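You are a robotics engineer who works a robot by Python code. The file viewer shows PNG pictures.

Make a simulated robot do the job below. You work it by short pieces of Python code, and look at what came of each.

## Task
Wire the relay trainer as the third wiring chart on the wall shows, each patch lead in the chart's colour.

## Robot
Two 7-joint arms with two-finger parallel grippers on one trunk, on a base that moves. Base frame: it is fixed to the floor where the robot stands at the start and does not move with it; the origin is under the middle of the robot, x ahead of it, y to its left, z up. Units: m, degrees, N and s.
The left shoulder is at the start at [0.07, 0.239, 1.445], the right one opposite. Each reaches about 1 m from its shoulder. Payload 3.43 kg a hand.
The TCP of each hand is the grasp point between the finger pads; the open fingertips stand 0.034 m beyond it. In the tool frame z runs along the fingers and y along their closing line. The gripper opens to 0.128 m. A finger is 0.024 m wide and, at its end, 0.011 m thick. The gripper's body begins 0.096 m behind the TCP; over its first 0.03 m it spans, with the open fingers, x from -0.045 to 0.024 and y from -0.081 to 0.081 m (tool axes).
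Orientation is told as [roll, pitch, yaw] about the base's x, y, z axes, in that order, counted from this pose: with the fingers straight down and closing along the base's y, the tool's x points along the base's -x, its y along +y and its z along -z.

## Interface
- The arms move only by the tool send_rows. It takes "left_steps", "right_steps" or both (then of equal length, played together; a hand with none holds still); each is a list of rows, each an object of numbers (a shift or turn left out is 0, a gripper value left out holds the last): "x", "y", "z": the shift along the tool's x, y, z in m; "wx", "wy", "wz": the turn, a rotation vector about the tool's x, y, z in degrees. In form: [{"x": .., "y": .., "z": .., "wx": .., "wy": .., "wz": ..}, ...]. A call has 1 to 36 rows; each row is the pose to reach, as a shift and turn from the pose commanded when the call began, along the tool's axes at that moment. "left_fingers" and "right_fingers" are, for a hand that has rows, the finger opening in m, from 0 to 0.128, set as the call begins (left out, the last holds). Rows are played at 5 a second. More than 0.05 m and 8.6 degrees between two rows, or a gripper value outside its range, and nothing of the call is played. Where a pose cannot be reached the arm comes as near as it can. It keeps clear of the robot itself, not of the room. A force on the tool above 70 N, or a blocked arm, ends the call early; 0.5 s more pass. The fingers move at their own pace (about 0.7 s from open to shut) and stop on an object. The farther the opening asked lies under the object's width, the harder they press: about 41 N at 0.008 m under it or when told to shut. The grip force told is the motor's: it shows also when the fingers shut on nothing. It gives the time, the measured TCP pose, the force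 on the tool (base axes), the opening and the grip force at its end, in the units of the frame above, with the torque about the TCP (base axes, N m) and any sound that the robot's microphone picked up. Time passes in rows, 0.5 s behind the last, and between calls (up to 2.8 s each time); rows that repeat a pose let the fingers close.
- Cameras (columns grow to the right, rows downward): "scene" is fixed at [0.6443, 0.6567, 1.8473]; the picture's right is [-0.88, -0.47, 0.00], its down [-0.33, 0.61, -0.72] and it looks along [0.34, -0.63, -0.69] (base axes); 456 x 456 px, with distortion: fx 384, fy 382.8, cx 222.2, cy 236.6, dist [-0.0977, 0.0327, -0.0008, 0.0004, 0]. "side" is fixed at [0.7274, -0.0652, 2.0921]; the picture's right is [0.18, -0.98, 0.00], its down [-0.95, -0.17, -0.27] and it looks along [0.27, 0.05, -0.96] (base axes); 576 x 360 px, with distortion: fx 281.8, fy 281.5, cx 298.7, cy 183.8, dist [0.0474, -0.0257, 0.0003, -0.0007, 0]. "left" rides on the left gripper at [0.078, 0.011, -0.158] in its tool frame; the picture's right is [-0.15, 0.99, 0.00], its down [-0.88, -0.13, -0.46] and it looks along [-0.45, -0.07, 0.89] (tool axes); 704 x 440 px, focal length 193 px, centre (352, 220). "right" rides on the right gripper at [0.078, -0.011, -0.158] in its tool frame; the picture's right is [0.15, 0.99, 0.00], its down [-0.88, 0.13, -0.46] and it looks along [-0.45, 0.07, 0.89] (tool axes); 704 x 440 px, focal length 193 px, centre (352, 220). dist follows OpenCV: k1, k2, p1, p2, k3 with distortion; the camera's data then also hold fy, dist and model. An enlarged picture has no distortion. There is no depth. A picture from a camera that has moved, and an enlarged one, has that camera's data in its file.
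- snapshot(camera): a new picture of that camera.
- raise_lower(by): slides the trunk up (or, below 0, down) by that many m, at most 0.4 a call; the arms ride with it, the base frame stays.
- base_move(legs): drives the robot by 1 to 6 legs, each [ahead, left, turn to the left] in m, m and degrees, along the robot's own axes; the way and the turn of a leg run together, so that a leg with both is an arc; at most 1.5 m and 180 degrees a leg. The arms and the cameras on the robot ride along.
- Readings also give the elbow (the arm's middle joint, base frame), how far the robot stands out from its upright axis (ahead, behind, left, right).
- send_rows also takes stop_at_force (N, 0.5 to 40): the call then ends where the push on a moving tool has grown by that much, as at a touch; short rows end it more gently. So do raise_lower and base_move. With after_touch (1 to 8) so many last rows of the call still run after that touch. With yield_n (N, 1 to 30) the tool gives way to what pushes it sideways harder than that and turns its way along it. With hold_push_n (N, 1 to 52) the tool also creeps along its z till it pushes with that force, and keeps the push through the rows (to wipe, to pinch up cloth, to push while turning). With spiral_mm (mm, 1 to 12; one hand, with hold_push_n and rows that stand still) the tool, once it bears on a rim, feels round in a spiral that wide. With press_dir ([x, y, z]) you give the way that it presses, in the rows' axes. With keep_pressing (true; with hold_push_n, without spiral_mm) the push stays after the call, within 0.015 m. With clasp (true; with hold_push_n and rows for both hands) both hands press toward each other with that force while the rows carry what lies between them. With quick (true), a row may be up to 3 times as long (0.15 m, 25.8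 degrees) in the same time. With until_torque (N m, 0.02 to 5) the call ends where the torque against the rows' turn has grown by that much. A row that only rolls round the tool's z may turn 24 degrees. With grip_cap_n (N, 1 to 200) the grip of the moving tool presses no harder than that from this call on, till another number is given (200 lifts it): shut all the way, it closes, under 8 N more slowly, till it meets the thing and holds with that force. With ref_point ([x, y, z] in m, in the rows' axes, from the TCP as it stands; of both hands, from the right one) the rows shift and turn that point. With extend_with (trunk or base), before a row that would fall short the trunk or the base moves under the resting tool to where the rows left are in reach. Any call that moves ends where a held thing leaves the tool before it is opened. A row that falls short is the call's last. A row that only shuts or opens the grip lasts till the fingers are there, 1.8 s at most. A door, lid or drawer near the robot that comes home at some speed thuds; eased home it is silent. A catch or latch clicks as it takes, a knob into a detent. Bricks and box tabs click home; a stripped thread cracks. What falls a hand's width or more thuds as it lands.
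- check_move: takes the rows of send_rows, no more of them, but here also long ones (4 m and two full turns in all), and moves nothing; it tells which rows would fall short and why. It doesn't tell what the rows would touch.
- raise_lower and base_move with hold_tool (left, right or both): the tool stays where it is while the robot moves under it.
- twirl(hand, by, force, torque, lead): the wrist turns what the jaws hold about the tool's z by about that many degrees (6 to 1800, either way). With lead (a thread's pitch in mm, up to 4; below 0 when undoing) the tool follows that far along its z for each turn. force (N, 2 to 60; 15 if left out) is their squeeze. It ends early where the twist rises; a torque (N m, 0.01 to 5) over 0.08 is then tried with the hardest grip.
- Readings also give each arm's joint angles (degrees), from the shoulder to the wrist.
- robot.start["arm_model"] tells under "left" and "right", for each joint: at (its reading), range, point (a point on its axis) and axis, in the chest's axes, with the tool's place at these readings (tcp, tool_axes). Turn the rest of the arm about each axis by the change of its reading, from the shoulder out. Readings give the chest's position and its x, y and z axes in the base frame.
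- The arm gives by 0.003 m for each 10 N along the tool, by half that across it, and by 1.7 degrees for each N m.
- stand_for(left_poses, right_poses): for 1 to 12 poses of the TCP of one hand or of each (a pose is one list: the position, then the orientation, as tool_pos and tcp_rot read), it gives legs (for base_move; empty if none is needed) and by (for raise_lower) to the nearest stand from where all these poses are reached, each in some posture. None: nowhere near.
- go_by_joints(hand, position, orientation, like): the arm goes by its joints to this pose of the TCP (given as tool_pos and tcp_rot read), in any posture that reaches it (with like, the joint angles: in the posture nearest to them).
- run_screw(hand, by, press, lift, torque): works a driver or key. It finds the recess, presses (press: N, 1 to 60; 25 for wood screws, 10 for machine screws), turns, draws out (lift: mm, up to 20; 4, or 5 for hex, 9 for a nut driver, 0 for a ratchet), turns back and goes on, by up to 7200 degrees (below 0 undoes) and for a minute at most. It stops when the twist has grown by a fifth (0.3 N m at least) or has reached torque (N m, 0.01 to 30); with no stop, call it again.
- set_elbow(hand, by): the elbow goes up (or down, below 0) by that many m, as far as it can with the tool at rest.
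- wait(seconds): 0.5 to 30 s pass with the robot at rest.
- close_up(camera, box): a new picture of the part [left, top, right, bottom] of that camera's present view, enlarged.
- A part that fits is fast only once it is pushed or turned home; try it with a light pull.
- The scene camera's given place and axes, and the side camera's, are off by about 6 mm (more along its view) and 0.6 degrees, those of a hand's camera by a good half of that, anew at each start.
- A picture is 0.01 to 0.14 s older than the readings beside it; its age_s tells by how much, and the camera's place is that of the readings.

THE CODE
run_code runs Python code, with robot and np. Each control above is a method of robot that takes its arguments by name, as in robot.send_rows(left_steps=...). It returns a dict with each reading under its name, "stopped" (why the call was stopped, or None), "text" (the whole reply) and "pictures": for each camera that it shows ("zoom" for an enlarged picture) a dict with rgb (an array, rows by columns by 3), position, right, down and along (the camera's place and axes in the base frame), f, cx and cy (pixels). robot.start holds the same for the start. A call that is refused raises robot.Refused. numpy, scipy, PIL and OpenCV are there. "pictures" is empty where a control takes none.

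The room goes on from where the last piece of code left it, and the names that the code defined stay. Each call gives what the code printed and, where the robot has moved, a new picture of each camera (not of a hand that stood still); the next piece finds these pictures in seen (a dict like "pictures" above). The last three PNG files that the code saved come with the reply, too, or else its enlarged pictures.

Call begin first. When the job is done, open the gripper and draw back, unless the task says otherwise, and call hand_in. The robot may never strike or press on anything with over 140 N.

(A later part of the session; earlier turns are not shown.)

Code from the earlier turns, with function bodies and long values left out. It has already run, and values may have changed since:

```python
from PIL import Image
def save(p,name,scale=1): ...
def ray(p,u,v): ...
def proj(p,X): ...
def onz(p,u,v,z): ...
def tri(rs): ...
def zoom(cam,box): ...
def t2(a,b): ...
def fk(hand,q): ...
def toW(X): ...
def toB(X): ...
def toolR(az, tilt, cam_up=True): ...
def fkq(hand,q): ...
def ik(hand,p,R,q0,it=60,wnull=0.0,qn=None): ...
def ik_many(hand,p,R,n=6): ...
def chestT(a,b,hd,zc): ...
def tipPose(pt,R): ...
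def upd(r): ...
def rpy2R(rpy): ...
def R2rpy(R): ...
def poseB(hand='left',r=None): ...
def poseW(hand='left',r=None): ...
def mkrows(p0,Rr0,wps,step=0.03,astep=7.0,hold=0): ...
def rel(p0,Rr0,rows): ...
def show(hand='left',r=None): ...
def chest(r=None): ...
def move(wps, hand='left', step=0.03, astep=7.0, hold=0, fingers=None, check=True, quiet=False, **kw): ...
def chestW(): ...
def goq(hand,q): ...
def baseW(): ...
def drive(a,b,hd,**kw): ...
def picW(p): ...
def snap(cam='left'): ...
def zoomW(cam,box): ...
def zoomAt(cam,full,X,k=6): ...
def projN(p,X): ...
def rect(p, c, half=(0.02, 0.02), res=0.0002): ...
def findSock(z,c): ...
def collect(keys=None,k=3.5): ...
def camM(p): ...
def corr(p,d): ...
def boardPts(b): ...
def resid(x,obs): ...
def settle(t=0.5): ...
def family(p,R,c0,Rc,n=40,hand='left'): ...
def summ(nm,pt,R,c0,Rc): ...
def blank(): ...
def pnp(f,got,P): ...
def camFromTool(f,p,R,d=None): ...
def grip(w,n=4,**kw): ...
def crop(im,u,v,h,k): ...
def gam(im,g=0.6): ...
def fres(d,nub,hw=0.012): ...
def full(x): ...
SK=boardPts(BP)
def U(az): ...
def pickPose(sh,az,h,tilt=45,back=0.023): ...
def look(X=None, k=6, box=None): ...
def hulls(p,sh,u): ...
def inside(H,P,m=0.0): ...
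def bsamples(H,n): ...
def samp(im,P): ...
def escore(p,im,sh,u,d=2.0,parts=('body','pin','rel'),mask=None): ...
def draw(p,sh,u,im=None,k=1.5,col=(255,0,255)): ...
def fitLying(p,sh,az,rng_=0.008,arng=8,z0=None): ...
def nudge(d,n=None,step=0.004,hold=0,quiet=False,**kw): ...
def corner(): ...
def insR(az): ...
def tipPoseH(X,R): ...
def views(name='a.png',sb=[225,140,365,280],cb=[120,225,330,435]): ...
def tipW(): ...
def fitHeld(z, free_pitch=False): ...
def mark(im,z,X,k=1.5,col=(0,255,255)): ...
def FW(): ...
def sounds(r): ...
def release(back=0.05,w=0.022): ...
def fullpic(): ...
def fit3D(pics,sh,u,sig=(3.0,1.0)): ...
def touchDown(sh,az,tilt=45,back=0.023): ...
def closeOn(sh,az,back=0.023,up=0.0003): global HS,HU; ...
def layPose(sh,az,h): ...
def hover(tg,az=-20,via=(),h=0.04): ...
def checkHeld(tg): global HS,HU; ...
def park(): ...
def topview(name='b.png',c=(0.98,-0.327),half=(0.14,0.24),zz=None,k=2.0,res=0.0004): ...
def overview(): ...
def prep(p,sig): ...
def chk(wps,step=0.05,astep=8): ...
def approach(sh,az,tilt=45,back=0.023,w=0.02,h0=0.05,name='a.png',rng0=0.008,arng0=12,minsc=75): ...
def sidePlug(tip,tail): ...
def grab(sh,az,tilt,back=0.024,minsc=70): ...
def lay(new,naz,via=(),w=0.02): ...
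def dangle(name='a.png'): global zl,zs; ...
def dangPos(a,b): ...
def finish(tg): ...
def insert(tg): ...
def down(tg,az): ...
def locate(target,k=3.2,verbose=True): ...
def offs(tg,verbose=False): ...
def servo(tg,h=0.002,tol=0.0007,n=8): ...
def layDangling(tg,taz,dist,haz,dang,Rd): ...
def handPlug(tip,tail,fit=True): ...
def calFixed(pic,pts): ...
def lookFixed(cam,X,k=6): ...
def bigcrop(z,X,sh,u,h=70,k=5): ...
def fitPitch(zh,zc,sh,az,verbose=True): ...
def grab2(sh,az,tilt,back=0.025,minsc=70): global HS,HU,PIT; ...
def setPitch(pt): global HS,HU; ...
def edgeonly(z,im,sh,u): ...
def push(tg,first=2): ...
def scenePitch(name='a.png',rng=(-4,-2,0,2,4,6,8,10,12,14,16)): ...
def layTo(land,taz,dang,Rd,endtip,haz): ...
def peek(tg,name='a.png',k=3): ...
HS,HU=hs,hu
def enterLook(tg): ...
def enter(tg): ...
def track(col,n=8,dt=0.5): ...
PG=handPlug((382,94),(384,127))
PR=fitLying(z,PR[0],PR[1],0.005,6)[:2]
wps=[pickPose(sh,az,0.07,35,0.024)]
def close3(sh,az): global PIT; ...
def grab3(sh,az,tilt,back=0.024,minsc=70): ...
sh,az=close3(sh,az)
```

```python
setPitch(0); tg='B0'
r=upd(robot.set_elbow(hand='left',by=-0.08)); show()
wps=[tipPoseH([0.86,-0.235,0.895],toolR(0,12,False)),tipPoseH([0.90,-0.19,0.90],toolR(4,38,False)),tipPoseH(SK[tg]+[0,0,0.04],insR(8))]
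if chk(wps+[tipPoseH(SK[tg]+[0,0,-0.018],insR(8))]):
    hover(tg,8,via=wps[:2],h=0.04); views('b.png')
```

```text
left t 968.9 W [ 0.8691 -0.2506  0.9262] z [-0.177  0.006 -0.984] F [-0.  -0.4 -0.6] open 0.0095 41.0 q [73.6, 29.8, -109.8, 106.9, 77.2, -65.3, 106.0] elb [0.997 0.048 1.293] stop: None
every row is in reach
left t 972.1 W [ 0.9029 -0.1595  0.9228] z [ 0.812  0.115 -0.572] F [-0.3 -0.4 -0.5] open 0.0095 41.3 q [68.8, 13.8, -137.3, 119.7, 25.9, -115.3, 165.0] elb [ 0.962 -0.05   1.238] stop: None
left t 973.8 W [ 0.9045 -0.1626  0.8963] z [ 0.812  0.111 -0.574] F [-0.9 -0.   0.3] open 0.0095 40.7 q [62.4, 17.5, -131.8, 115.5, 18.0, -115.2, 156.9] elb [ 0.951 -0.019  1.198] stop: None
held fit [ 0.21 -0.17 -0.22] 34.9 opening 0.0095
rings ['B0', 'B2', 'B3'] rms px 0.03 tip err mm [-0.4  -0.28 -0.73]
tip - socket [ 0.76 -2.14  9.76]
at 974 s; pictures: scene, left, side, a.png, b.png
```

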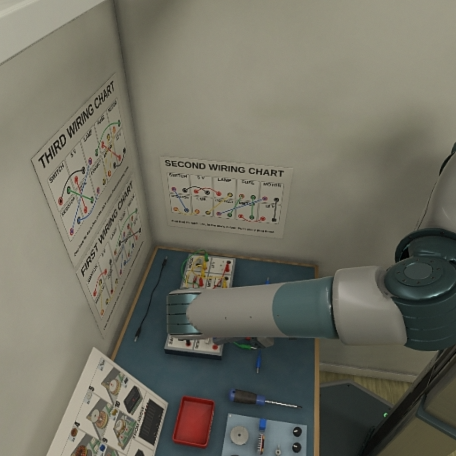

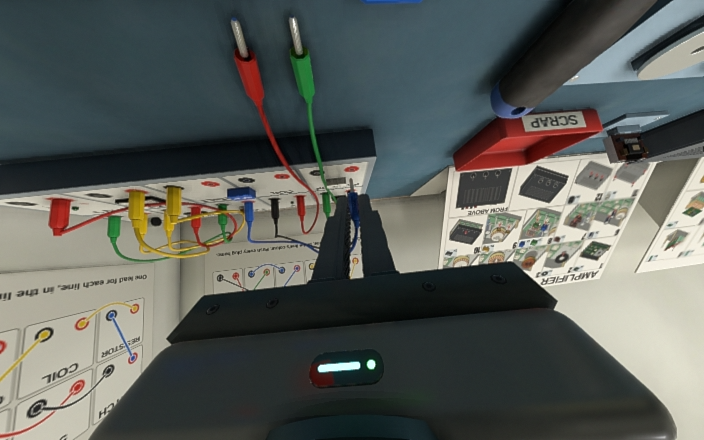

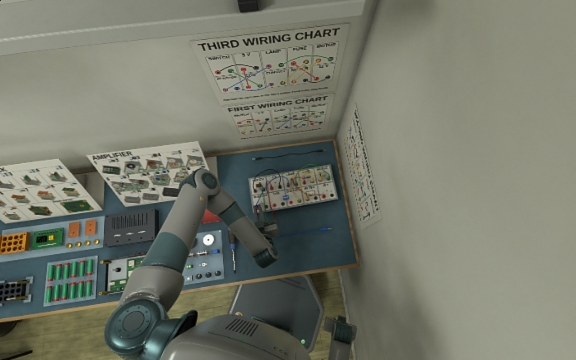

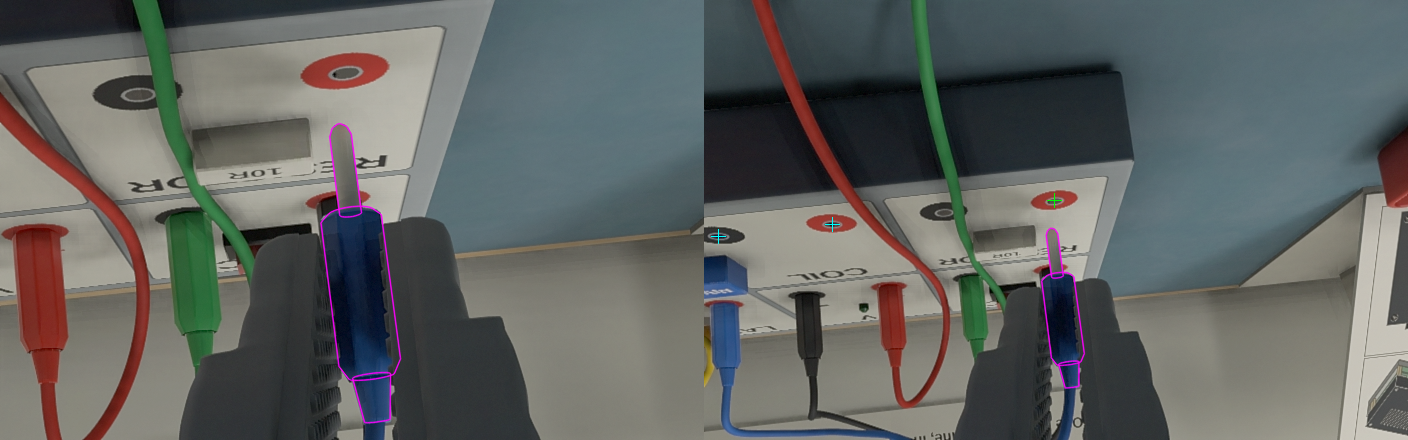

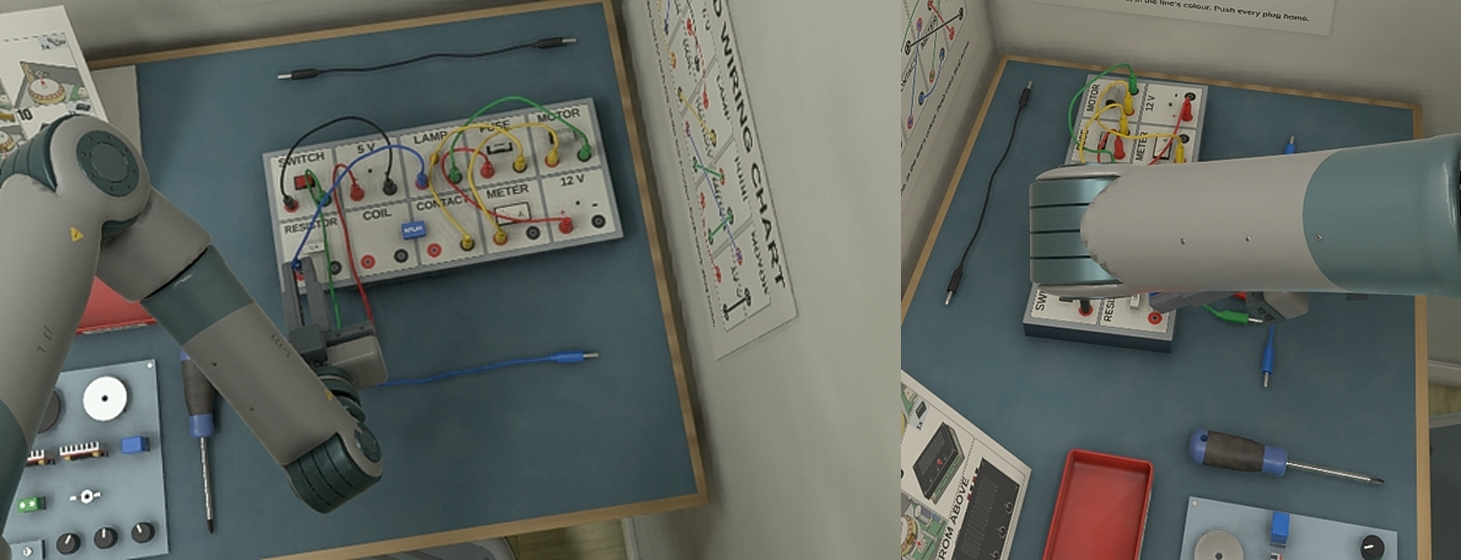

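```python
ok=insert(tg)
```

```text
servo [(0.8, -2.1, 9.8), (0.3, -0.0, 3.7)]
entered [ 0.6  -0.06 -6.23] [-2.5  2.3  3.3] 
  push [(-8.9, 2.9, 3.5), (-10.6, 3.3, 2.4), (-12.1, 7.3, 4.0), (-12.7, 9.6, 2.8), (-15.9, 8.2, 2.8, 'heard: snap'), (-17.2, 8.8, 2.6), (-17.4, 13.4, 1.2)]
snapped True
left t 989.3 W [ 0.8641 -0.1671  0.9016] z [ 0.81   0.109 -0.576] F [ 0.7 -0.7  0.2] open 0.0217 0.1 q [67.2, 7.0, -141.6, 117.9, 30.5, -115.5, 172.5] elb [ 0.941 -0.097  1.225] stop: None
at 989 s; pictures: scene, left, side, a.png
```

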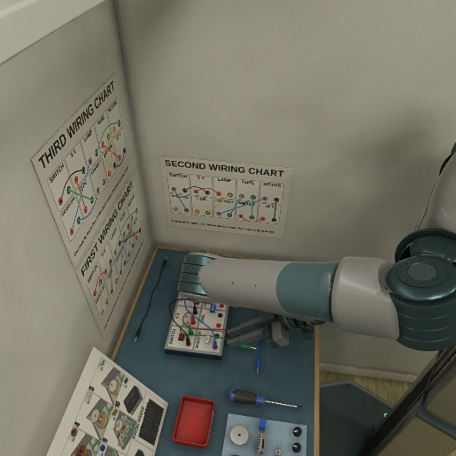

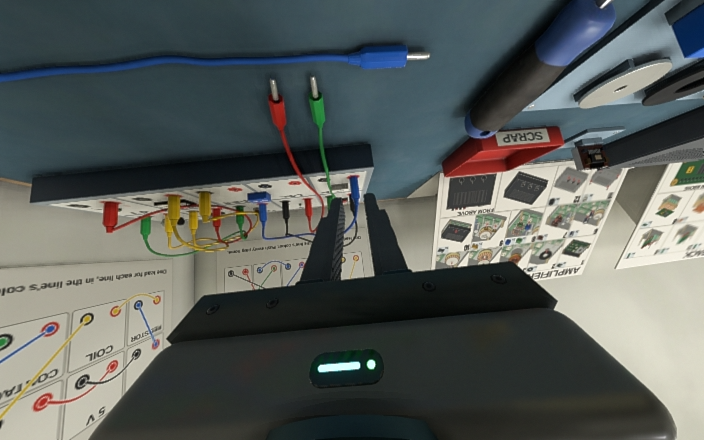

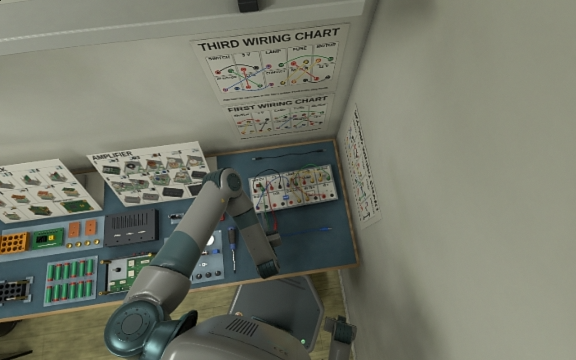

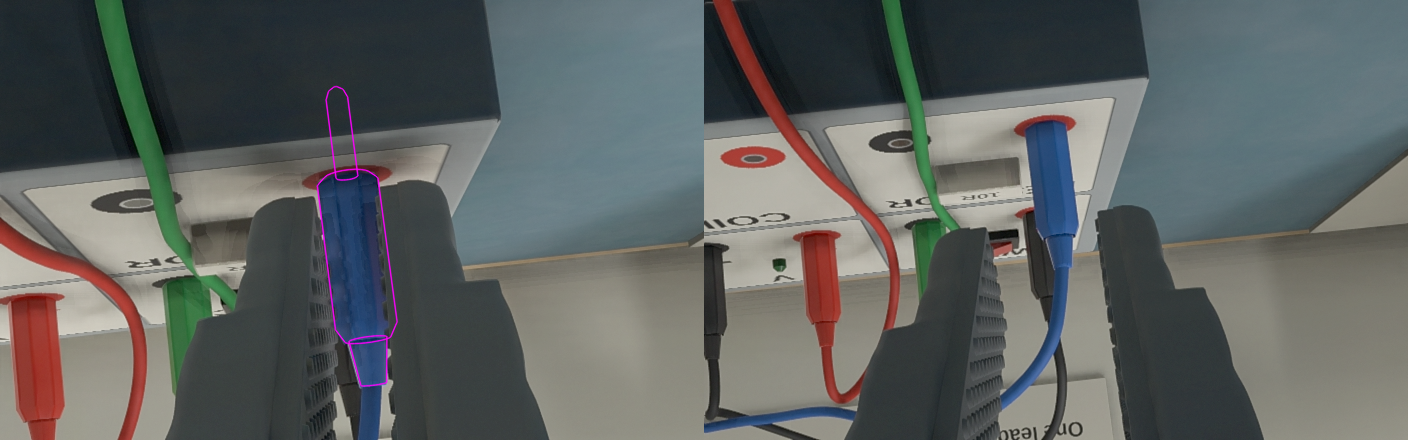

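```python
sh,az=PG; p,R=poseW()
wps=[(p+[-0.005,-0.02,0.035],toolR(4,40,False)),([0.83,-0.20,0.95],toolR(180,0,True)),pickPose(sh,az,0.10,35,0.024)]
assert chk(wps+[pickPose(sh,az,0,35,0.024)])
move(wps,hold=1,fingers=0.02,step=0.015)
sh,az,sc=approach(sh,az,35,0.024)
```

```text
every row is in reach
left t 993.0 W [ 0.8583 -0.1888  0.9337] z [-0.571  0.005 -0.821] F [ 0.1  0.1 -0.1] open 0.0204 0.0 q [70.5, 37.8, -107.8, 97.9, 107.1, -66.0, 77.9] elb [0.991 0.109 1.286] stop: None
left t 995.4 W [ 0.8611 -0.1902  0.8834] z [-0.575  0.011 -0.818] F [-0.6  0.5 -0.5] open 0.0204 0.1 q [67.0, 35.2, -109.1, 91.6, 106.7, -64.1, 73.3] elb [0.983 0.094 1.259] stop: None
fit [ 0.8266 -0.1896  0.8049] 178.8 127
left t 998.0 W [ 0.8592 -0.1871  0.8486] z [-0.575  0.011 -0.818] F [-0.  -0.9  0.5] open 0.0204 0.1 q [63.9, 33.2, -109.8, 86.6, 106.5, -62.4, 70.0] elb [0.975 0.081 1.241] stop: None
fit [ 0.8257 -0.1877  0.8049] 178.6 122
at 998 s; pictures: scene, left, side, a.png
```

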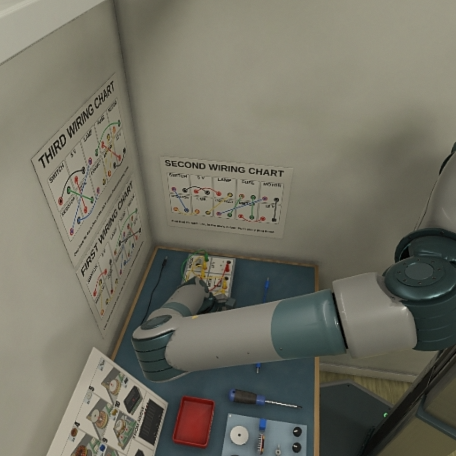

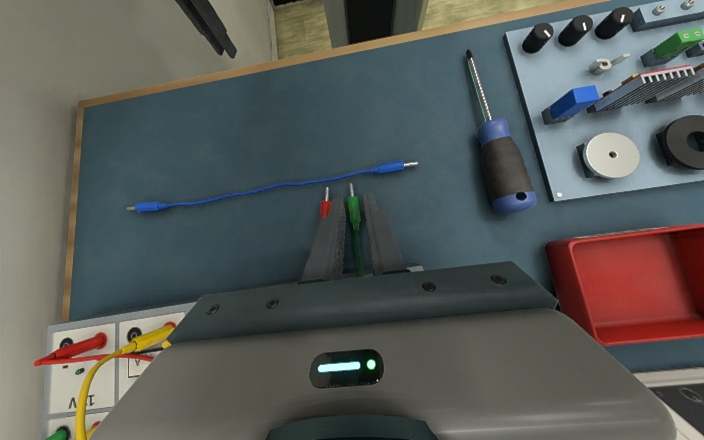

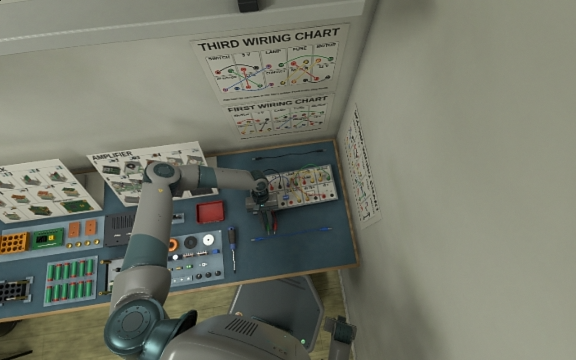

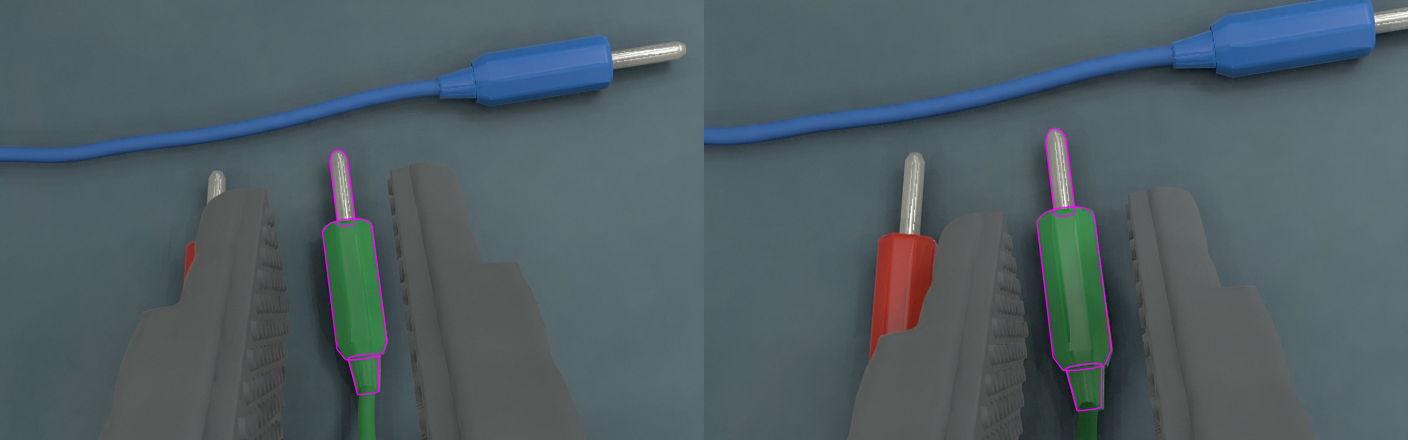

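```python
sh,az=grab3(sh,az,35,0.024)
nudge([0.004,0,0.05],step=0.01)
move([tipPoseH([0.83,-0.225,0.872],toolR(172,10,True))],step=0.01,astep=5,hold=1)
r=upd(robot.set_elbow(hand='left',by=0.10)); show(); settle()
pt=scenePitch()
```

```text
touch True corner h mm 0.9 behind 24.1 side -0.4 az 178.8 sc 123
closed 0.0095 41.1 HS [0.0103 0.     0.044 ] HU [0.8211 0.     0.5707] sc 123.2158203125
left t 1005.2 W [ 0.8644 -0.1898  0.8855] z [-0.572  0.01  -0.82 ] F [ 0.2 -0.5  0.1] open 0.0094 41.0 q [66.6, 35.1, -108.3, 90.8, 106.6, -64.8, 72.8] elb [0.982 0.094 1.26 ] stop: None
left t 1006.9 W [ 0.8623 -0.2303  0.9197] z [-0.175  0.028 -0.984] F [ 0.4 -1.  -0.5] open 0.0094 41.0 q [76.6, 29.9, -115.5, 109.0, 77.4, -62.3, 102.0] elb [1.001 0.048 1.31 ] stop: None
left t 1008.4 W [ 0.8633 -0.2289  0.9188] z [-0.175  0.028 -0.984] F [1.1 0.2 0.4] open 0.0094 40.7 q [92.5, 18.3, -140.5, 108.8, 86.8, -39.2, 106.0] elb [ 1.001 -0.039  1.407] stop: None
[(-4, 60.6), (-2, 61.4), (0, 61.5), (2, 61.0), (4, 58.8), (6, 57.4), (8, 55.2), (10, 53.1), (12, 51.4), (14, 49.9), (16, 48.5)]
pitch 0 [ 0.1781 -1.1526]
at 1009 s; pictures: scene, left, side, a.png
```

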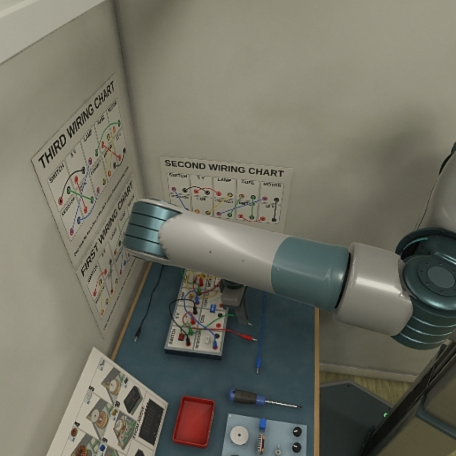

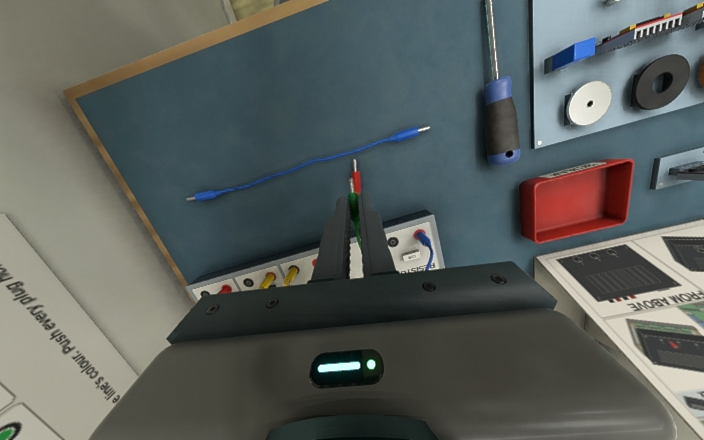

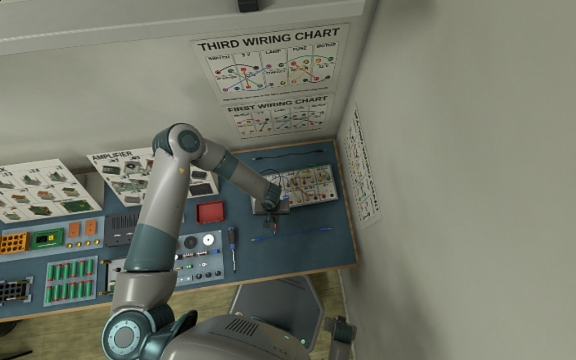

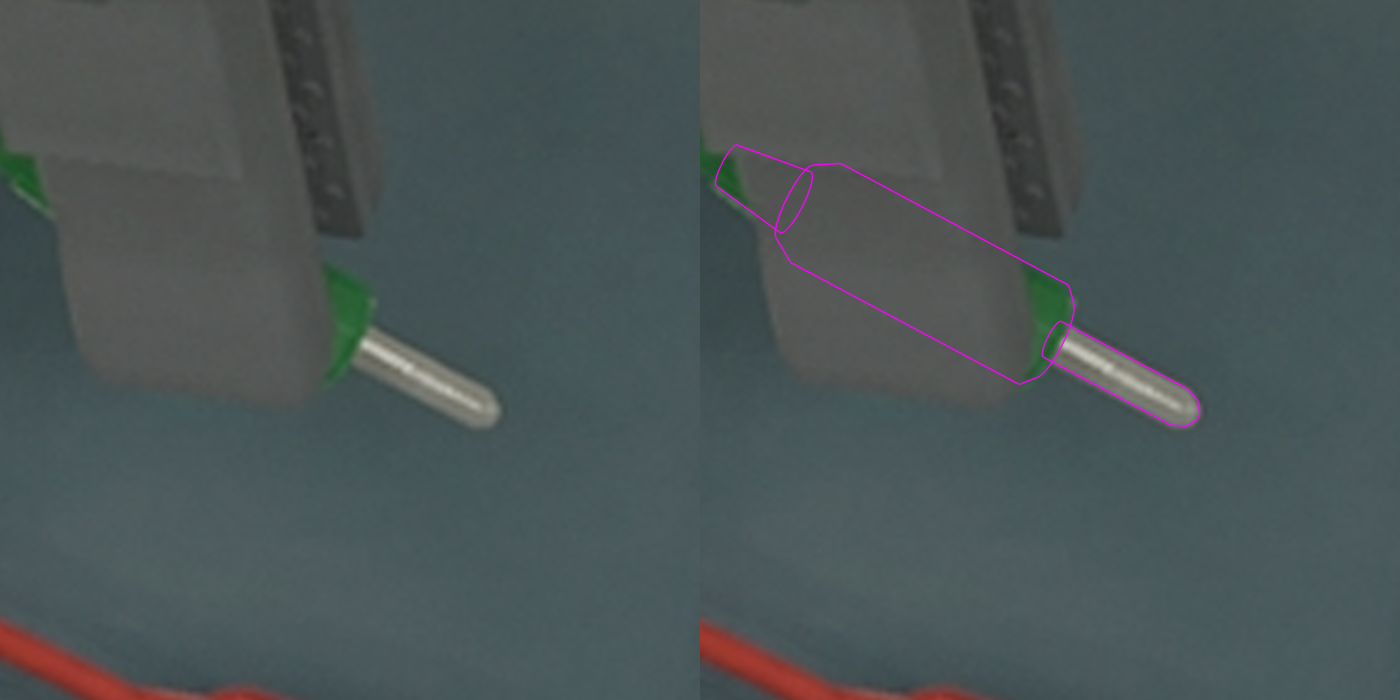

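```python
setPitch(0); tg='B3'
r=upd(robot.set_elbow(hand='left',by=-0.10)); show()
wps=[tipPoseH([0.86,-0.25,0.89],toolR(-3,12,False)),tipPoseH([0.905,-0.268,0.89],toolR(0,38,False)),tipPoseH(SK[tg]+[0,0,0.04],insR(2))]
if chk(wps+[tipPoseH(SK[tg]+[0,0,-0.018],insR(2))]):
    hover(tg,2,via=wps[:2],h=0.04); views('b.png')
```

```text
left t 1010.2 W [ 0.8631 -0.2286  0.9189] z [-0.177  0.029 -0.984] F [-0.1  0.7 -0.1] open 0.0094 40.7 q [76.7, 29.7, -116.0, 108.7, 77.6, -61.8, 101.9] elb [0.999 0.046 1.312] stop: None
every row is in reach
left t 1013.1 W [ 0.9056 -0.2728  0.9267] z [ 0.822  0.03  -0.569] F [-0.8  0.6 -1.6] open 0.0094 41.3 q [69.3, 5.8, -130.9, 109.0, 26.8, -110.6, 153.6] elb [ 0.944 -0.114  1.242] stop: None
left t 1015.0 W [ 0.9043 -0.2714  0.8925] z [ 0.822  0.032 -0.569] F [ 0.7  0.5 -0.5] open 0.0094 40.9 q [64.0, 7.4, -128.9, 104.5, 21.1, -109.6, 149.9] elb [ 0.929 -0.094  1.208] stop: None
held fit [ 0.36 -0.13 -0.19] 28.3 opening 0.0094
rings ['B1', 'B2', 'B3', 'B4'] rms px 0.07 tip err mm [0.77 0.25 0.36]
tip - socket [-0.69  0.47  7.39]
at 1015 s; pictures: scene, left, side, a.png, b.png
```

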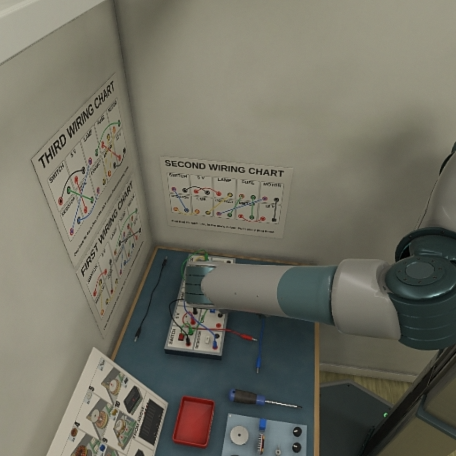

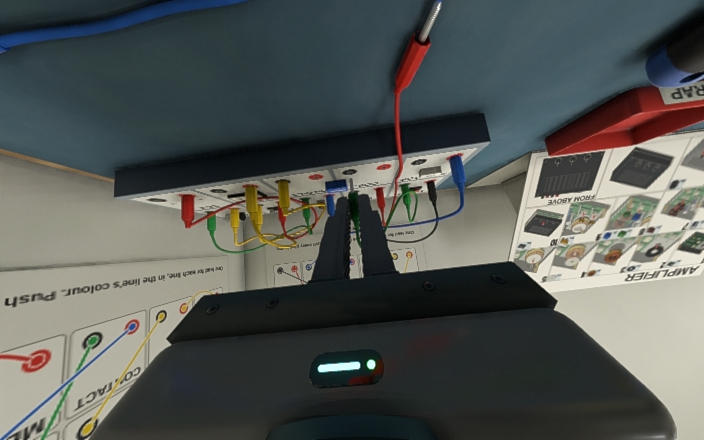

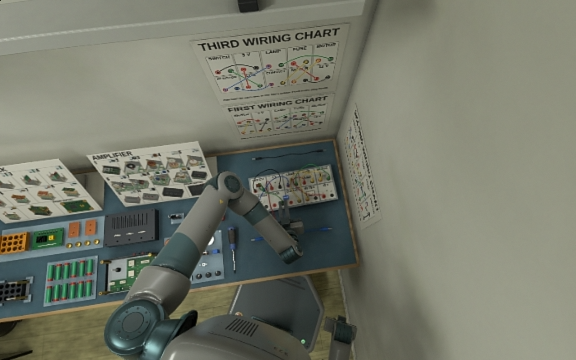

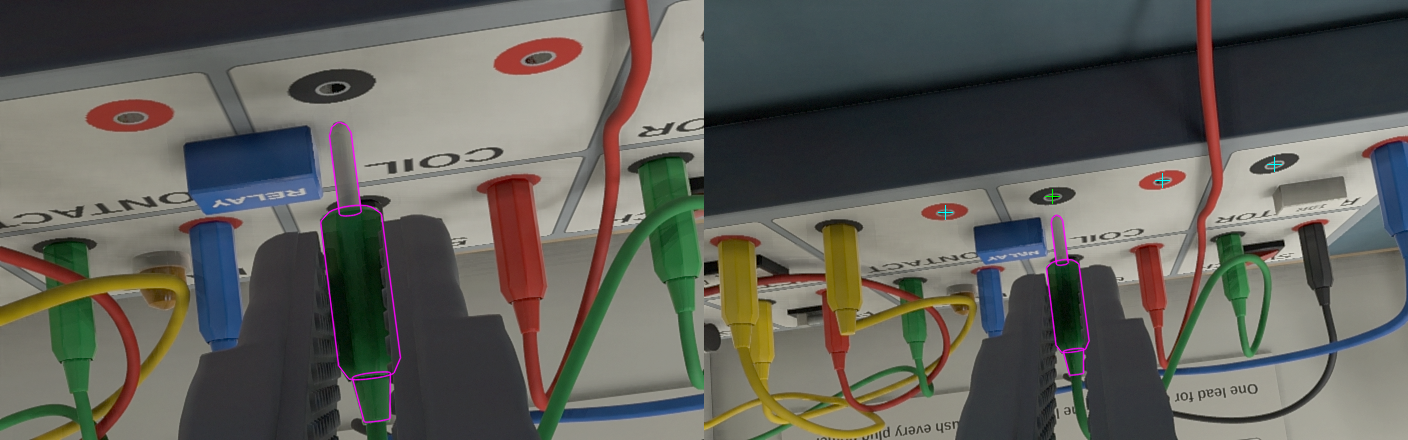

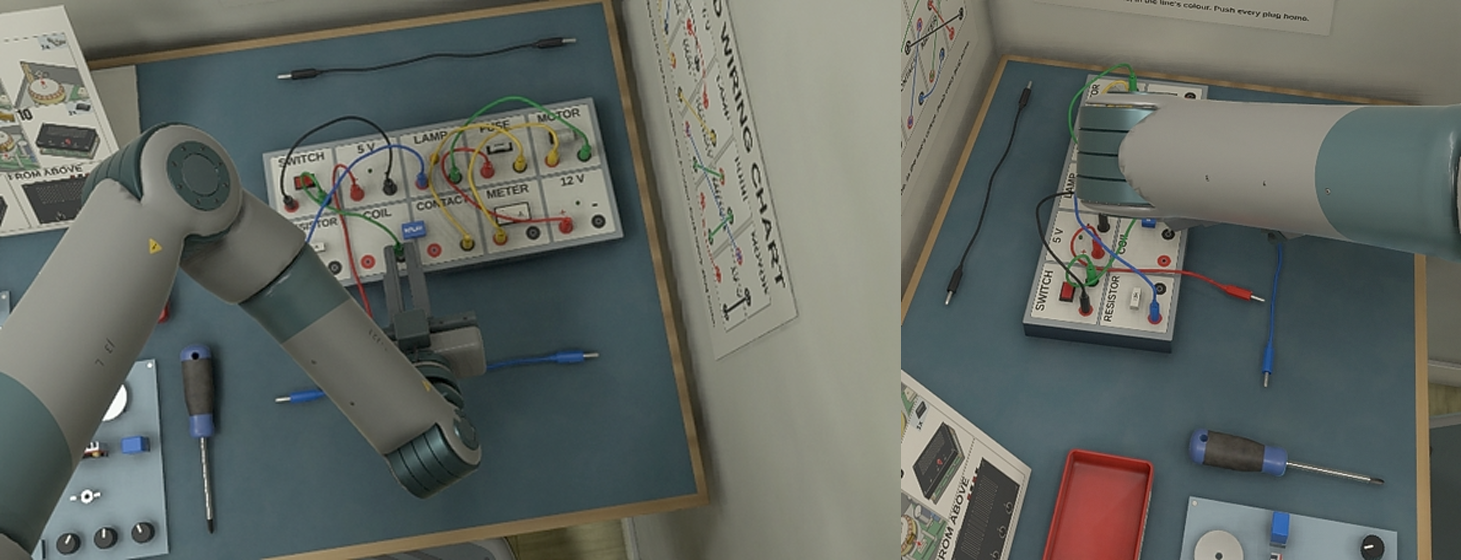

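```python
ok=insert(tg)
if ok:
    Image.open('a.png').save('b.png')
    p,R=poseW()
    move([(p+[-0.005,0,0.035],toolR(0,40,False)),([0.83,-0.24,0.95],toolR(175,0,True))],hold=1,fingers=0.02,step=0.015); settle()
    z=look(PR[0]); sh,az,sc=fitLying(z,PR[0],PR[1],0.008,12); print(sh,az,sc)
    if sc>80:
        wps=[pickPose(sh,az,0.10,35,0.024)]
        assert chk(wps+[pickPose(sh,az,0,35,0.024)])
        move(wps,hold=1,step=0.015)
        sh,az,sc=approach(sh,az,35,0.024)
```

```text
servo [(-0.7, 0.5, 7.4), (1.3, -0.9, 4.6), (0.8, -0.6, 2.5)]
entered [ 1.25 -0.03 -4.99] [-0.8  1.7  2.3] 
  push [(-8.3, 2.5, 2.5), (-11.3, 5.2, 4.0), (-12.0, 7.7, 2.9), (-12.6, 8.6, 1.6), (-15.3, 9.1, 2.3), (-17.0, 8.2, 2.9, 'heard: snap'), (-17.5, 13.5, 3.8)]
snapped True
left t 1030.4 W [ 0.8639 -0.2727  0.9003] z [ 0.821  0.029 -0.571] F [-0.3 -0.1  0.1] open 0.0215 0.0 q [62.3, 4.6, -128.6, 107.3, 22.3, -115.1, 152.1] elb [ 0.914 -0.109  1.195] stop: None
left t 1032.7 W [ 0.83   -0.2395  0.9502] z [ 0.007  0.001 -1.   ] F [ 0.4 -0.4  0. ] open 0.0197 0.0 q [72.6, 28.4, -108.8, 120.5, 61.9, -76.0, 121.3] elb [0.994 0.036 1.286] stop: None
[ 0.826  -0.2183  0.8049] 168.68827412591352 124.93951416015625
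every row is in reach
left t 1034.8 W [ 0.8585 -0.2247  0.9341] z [-0.57   0.112 -0.814] F [-0.4  0.7  0. ] open 0.0197 0.0 q [68.0, 30.7, -102.0, 91.3, 105.5, -76.1, 71.7] elb [0.987 0.056 1.262] stop: None
left t 1037.2 W [ 0.8613 -0.2262  0.8838] z [-0.561  0.111 -0.82 ] F [-0.1 -0.3 -0.3] open 0.0197 0.1 q [64.4, 28.4, -103.4, 85.3, 103.4, -73.4, 67.8] elb [0.973 0.046 1.237] stop: None
fit [ 0.8271 -0.219   0.8049] 167.8 131
left t 1039.8 W [ 0.8598 -0.2259  0.8454] z [-0.564  0.128 -0.816] F [ 0.1 -0.1 -0.8] open 0.0197 0.0 q [61.0, 25.8, -103.6, 79.1, 102.4, -73.1, 63.7] elb [0.963 0.036 1.211] stop: None
fit [ 0.827  -0.2193  0.8049] 168.1 130
at 1040 s; pictures: scene, left, side, b.png, a.png
```

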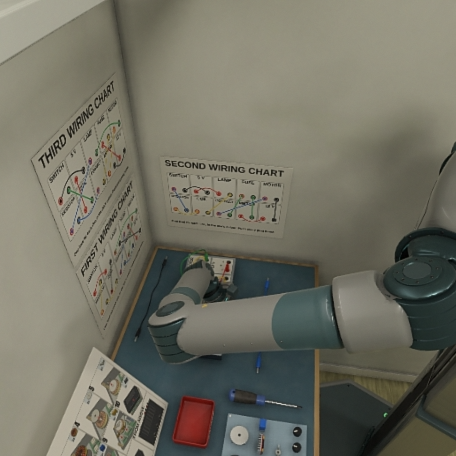

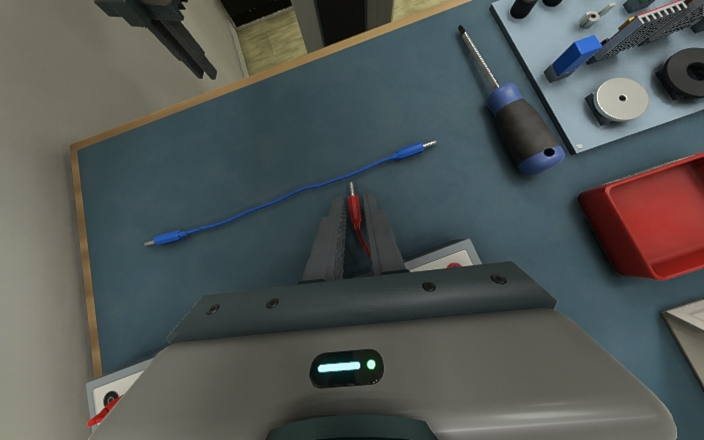

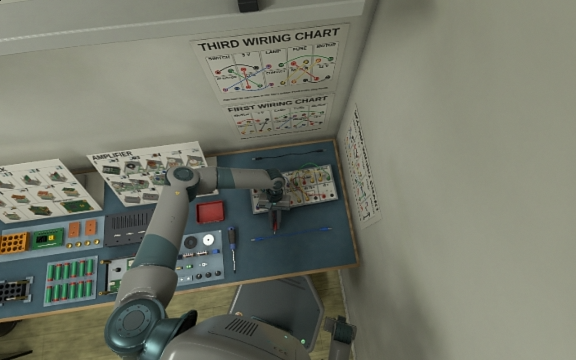

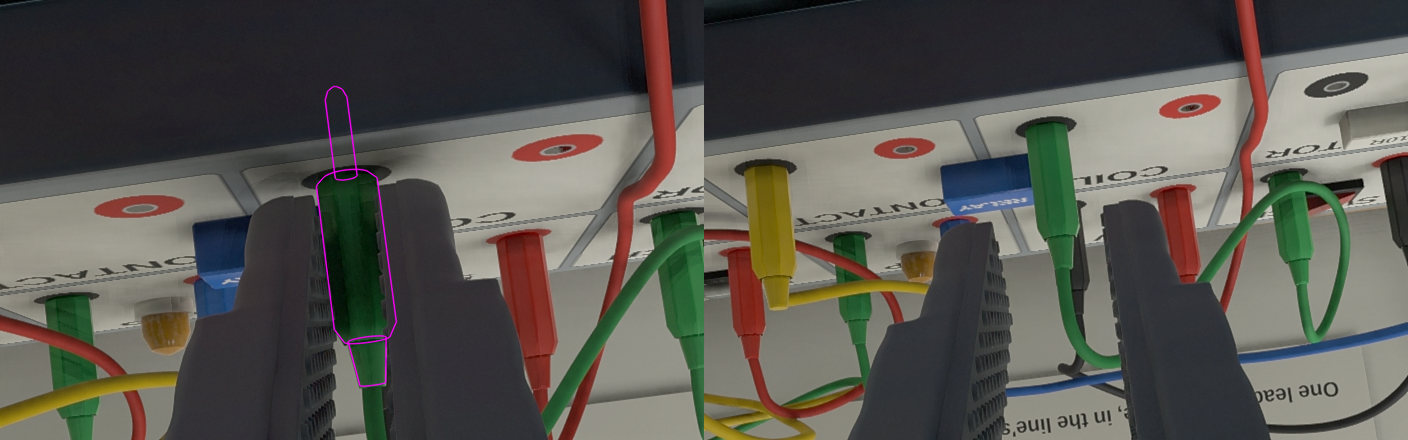

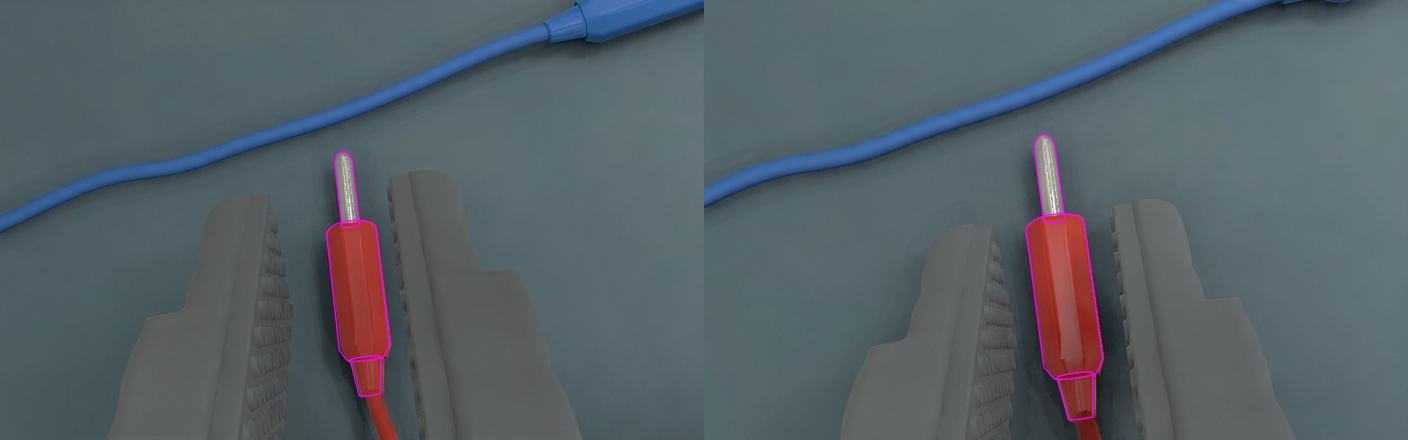

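```python
sh,az=grab3(sh,az,35,0.024)
nudge([0.004,0,0.05],step=0.01)
move([tipPoseH([0.83,-0.225,0.865],toolR(175,10,True))],step=0.01,astep=5,hold=1)
r=upd(robot.set_elbow(hand='left',by=0.10)); show(); settle()
pt=scenePitch()
```

```text
touch True corner h mm 0.5 behind 23.8 side -0.6 az 168.2 sc 130
closed 0.0096 41.2 HS [0.0103 0.     0.0449] HU [0.8231 0.     0.5678] sc 130.07003784179688
left t 1047.2 W [ 0.8634 -0.226   0.8861] z [-0.556  0.116 -0.823] F [ 0.2 -0.4 -1.4] open 0.0096 41.1 q [63.8, 28.5, -101.9, 84.9, 102.4, -74.9, 67.6] elb [0.974 0.047 1.234] stop: None
left t 1048.9 W [ 0.8635 -0.2272  0.9136] z [-0.175  0.013 -0.985] F [-1.2  0.4  0.1] open 0.0096 41.1 q [70.2, 32.5, -107.7, 108.7, 74.0, -67.2, 102.8] elb [0.988 0.071 1.273] stop: None
left t 1050.1 W [ 0.8635 -0.2274  0.913 ] z [-0.18   0.015 -0.984] F [-0.7  0.  -0.1] open 0.0096 41.1 q [88.0, 23.0, -134.2, 108.8, 82.8, -44.8, 108.4] elb [ 1.008 -0.003  1.378] stop: None
[(-4, 62.8), (-2, 64.5), (0, 65.7), (2, 64.5), (4, 63.5), (6, 63.2), (8, 60.9), (10, 58.2), (12, 56.5), (14, 54.6), (16, 51.5)]
pitch 0 [0.4564 0.2199]
at 1051 s; pictures: scene, left, side, a.png
```

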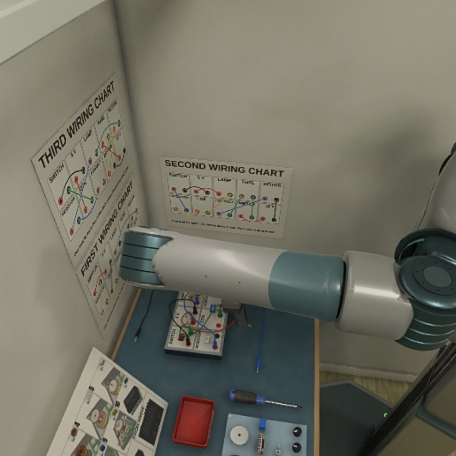

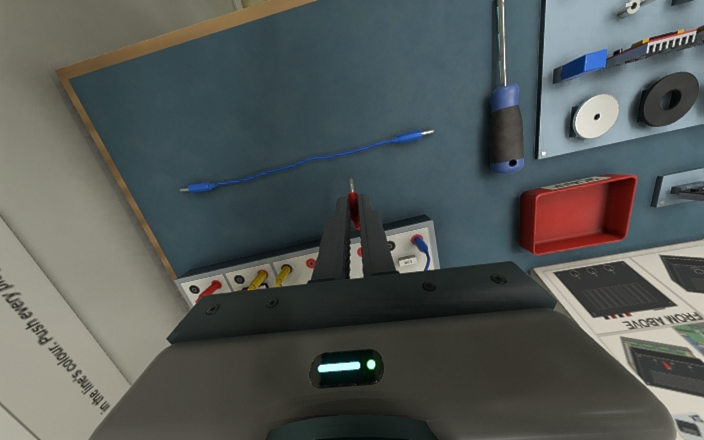

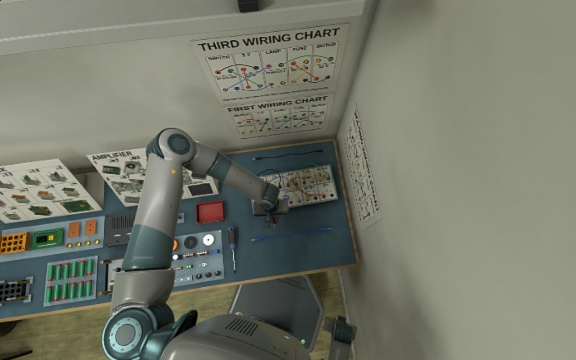

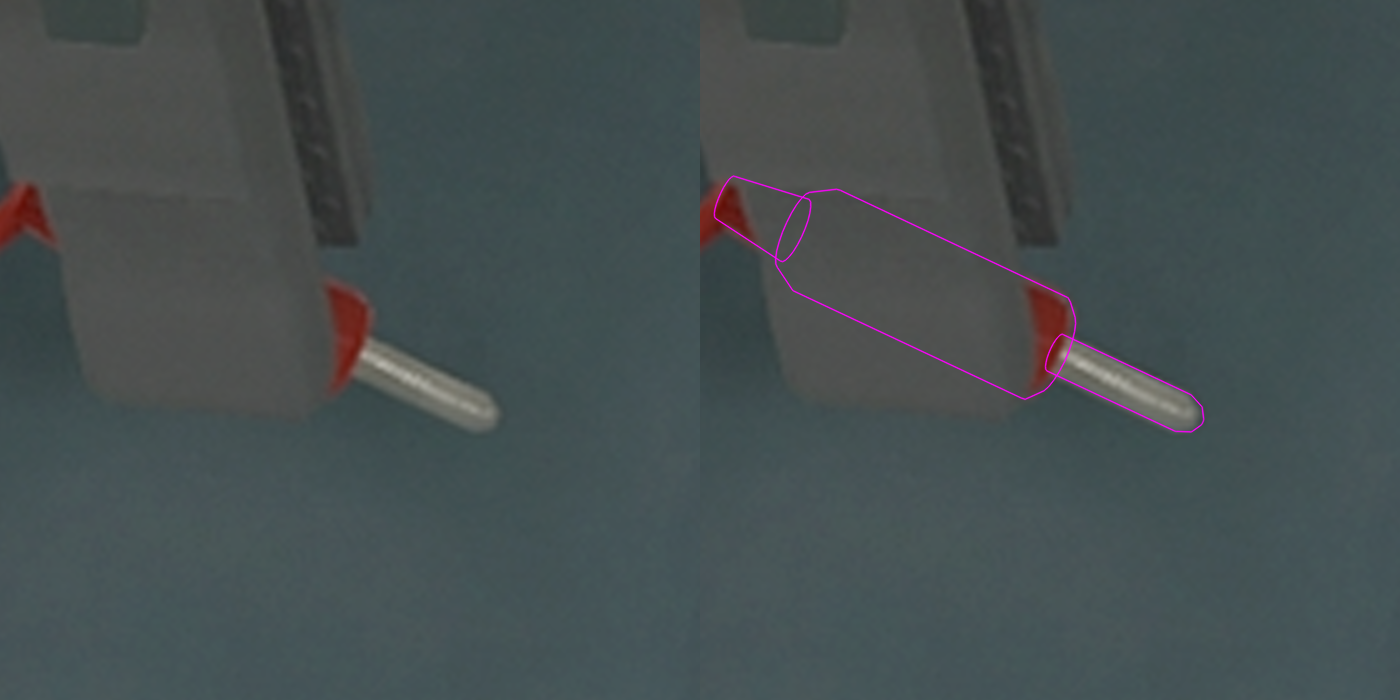

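```python
setPitch(0); tg='B2'
r=upd(robot.set_elbow(hand='left',by=-0.09)); show()
wps=[tipPoseH([0.855,-0.228,0.885],toolR(-2,15,False)),tipPoseH([0.895,-0.232,0.885],toolR(0,42,False)),tipPoseH(SK[tg]+[0,0,0.035],insR(2))]
if chk(wps+[tipPoseH(SK[tg]+[0,0,-0.018],insR(2))]):
    hover(tg,2,via=wps[:2],h=0.035); views('b.png')
```

```text
left t 1051.9 W [ 0.8634 -0.2273  0.9128] z [-0.18   0.013 -0.984] F [-0.2 -1.3  0.1] open 0.0096 41.0 q [72.7, 31.6, -111.5, 108.5, 75.2, -64.2, 103.5] elb [0.992 0.062 1.291] stop: None
every row is in reach
left t 1055.0 W [ 0.9035 -0.2361  0.9229] z [ 0.825  0.027 -0.565] F [-0.7  0.7  0. ] open 0.0096 41.2 q [66.1, 11.3, -130.0, 113.3, 20.4, -113.7, 151.5] elb [ 0.948 -0.07   1.223] stop: None
left t 1056.6 W [ 0.9049 -0.2328  0.8933] z [ 0.825  0.026 -0.565] F [ 0.1  0.9 -0.2] open 0.0096 41.2 q [60.7, 13.4, -127.0, 109.4, 14.1, -112.6, 147.1] elb [ 0.936 -0.049  1.194] stop: None
held fit [ 0.05 -0.21  0.27] 33.0 opening 0.0096
rings ['B1', 'B2', 'B4'] rms px 0.06 tip err mm [-0.13  0.39 -0.24]
tip - socket [1.27 1.21 7.65]
at 1057 s; pictures: scene, left, side, a.png, b.png
```

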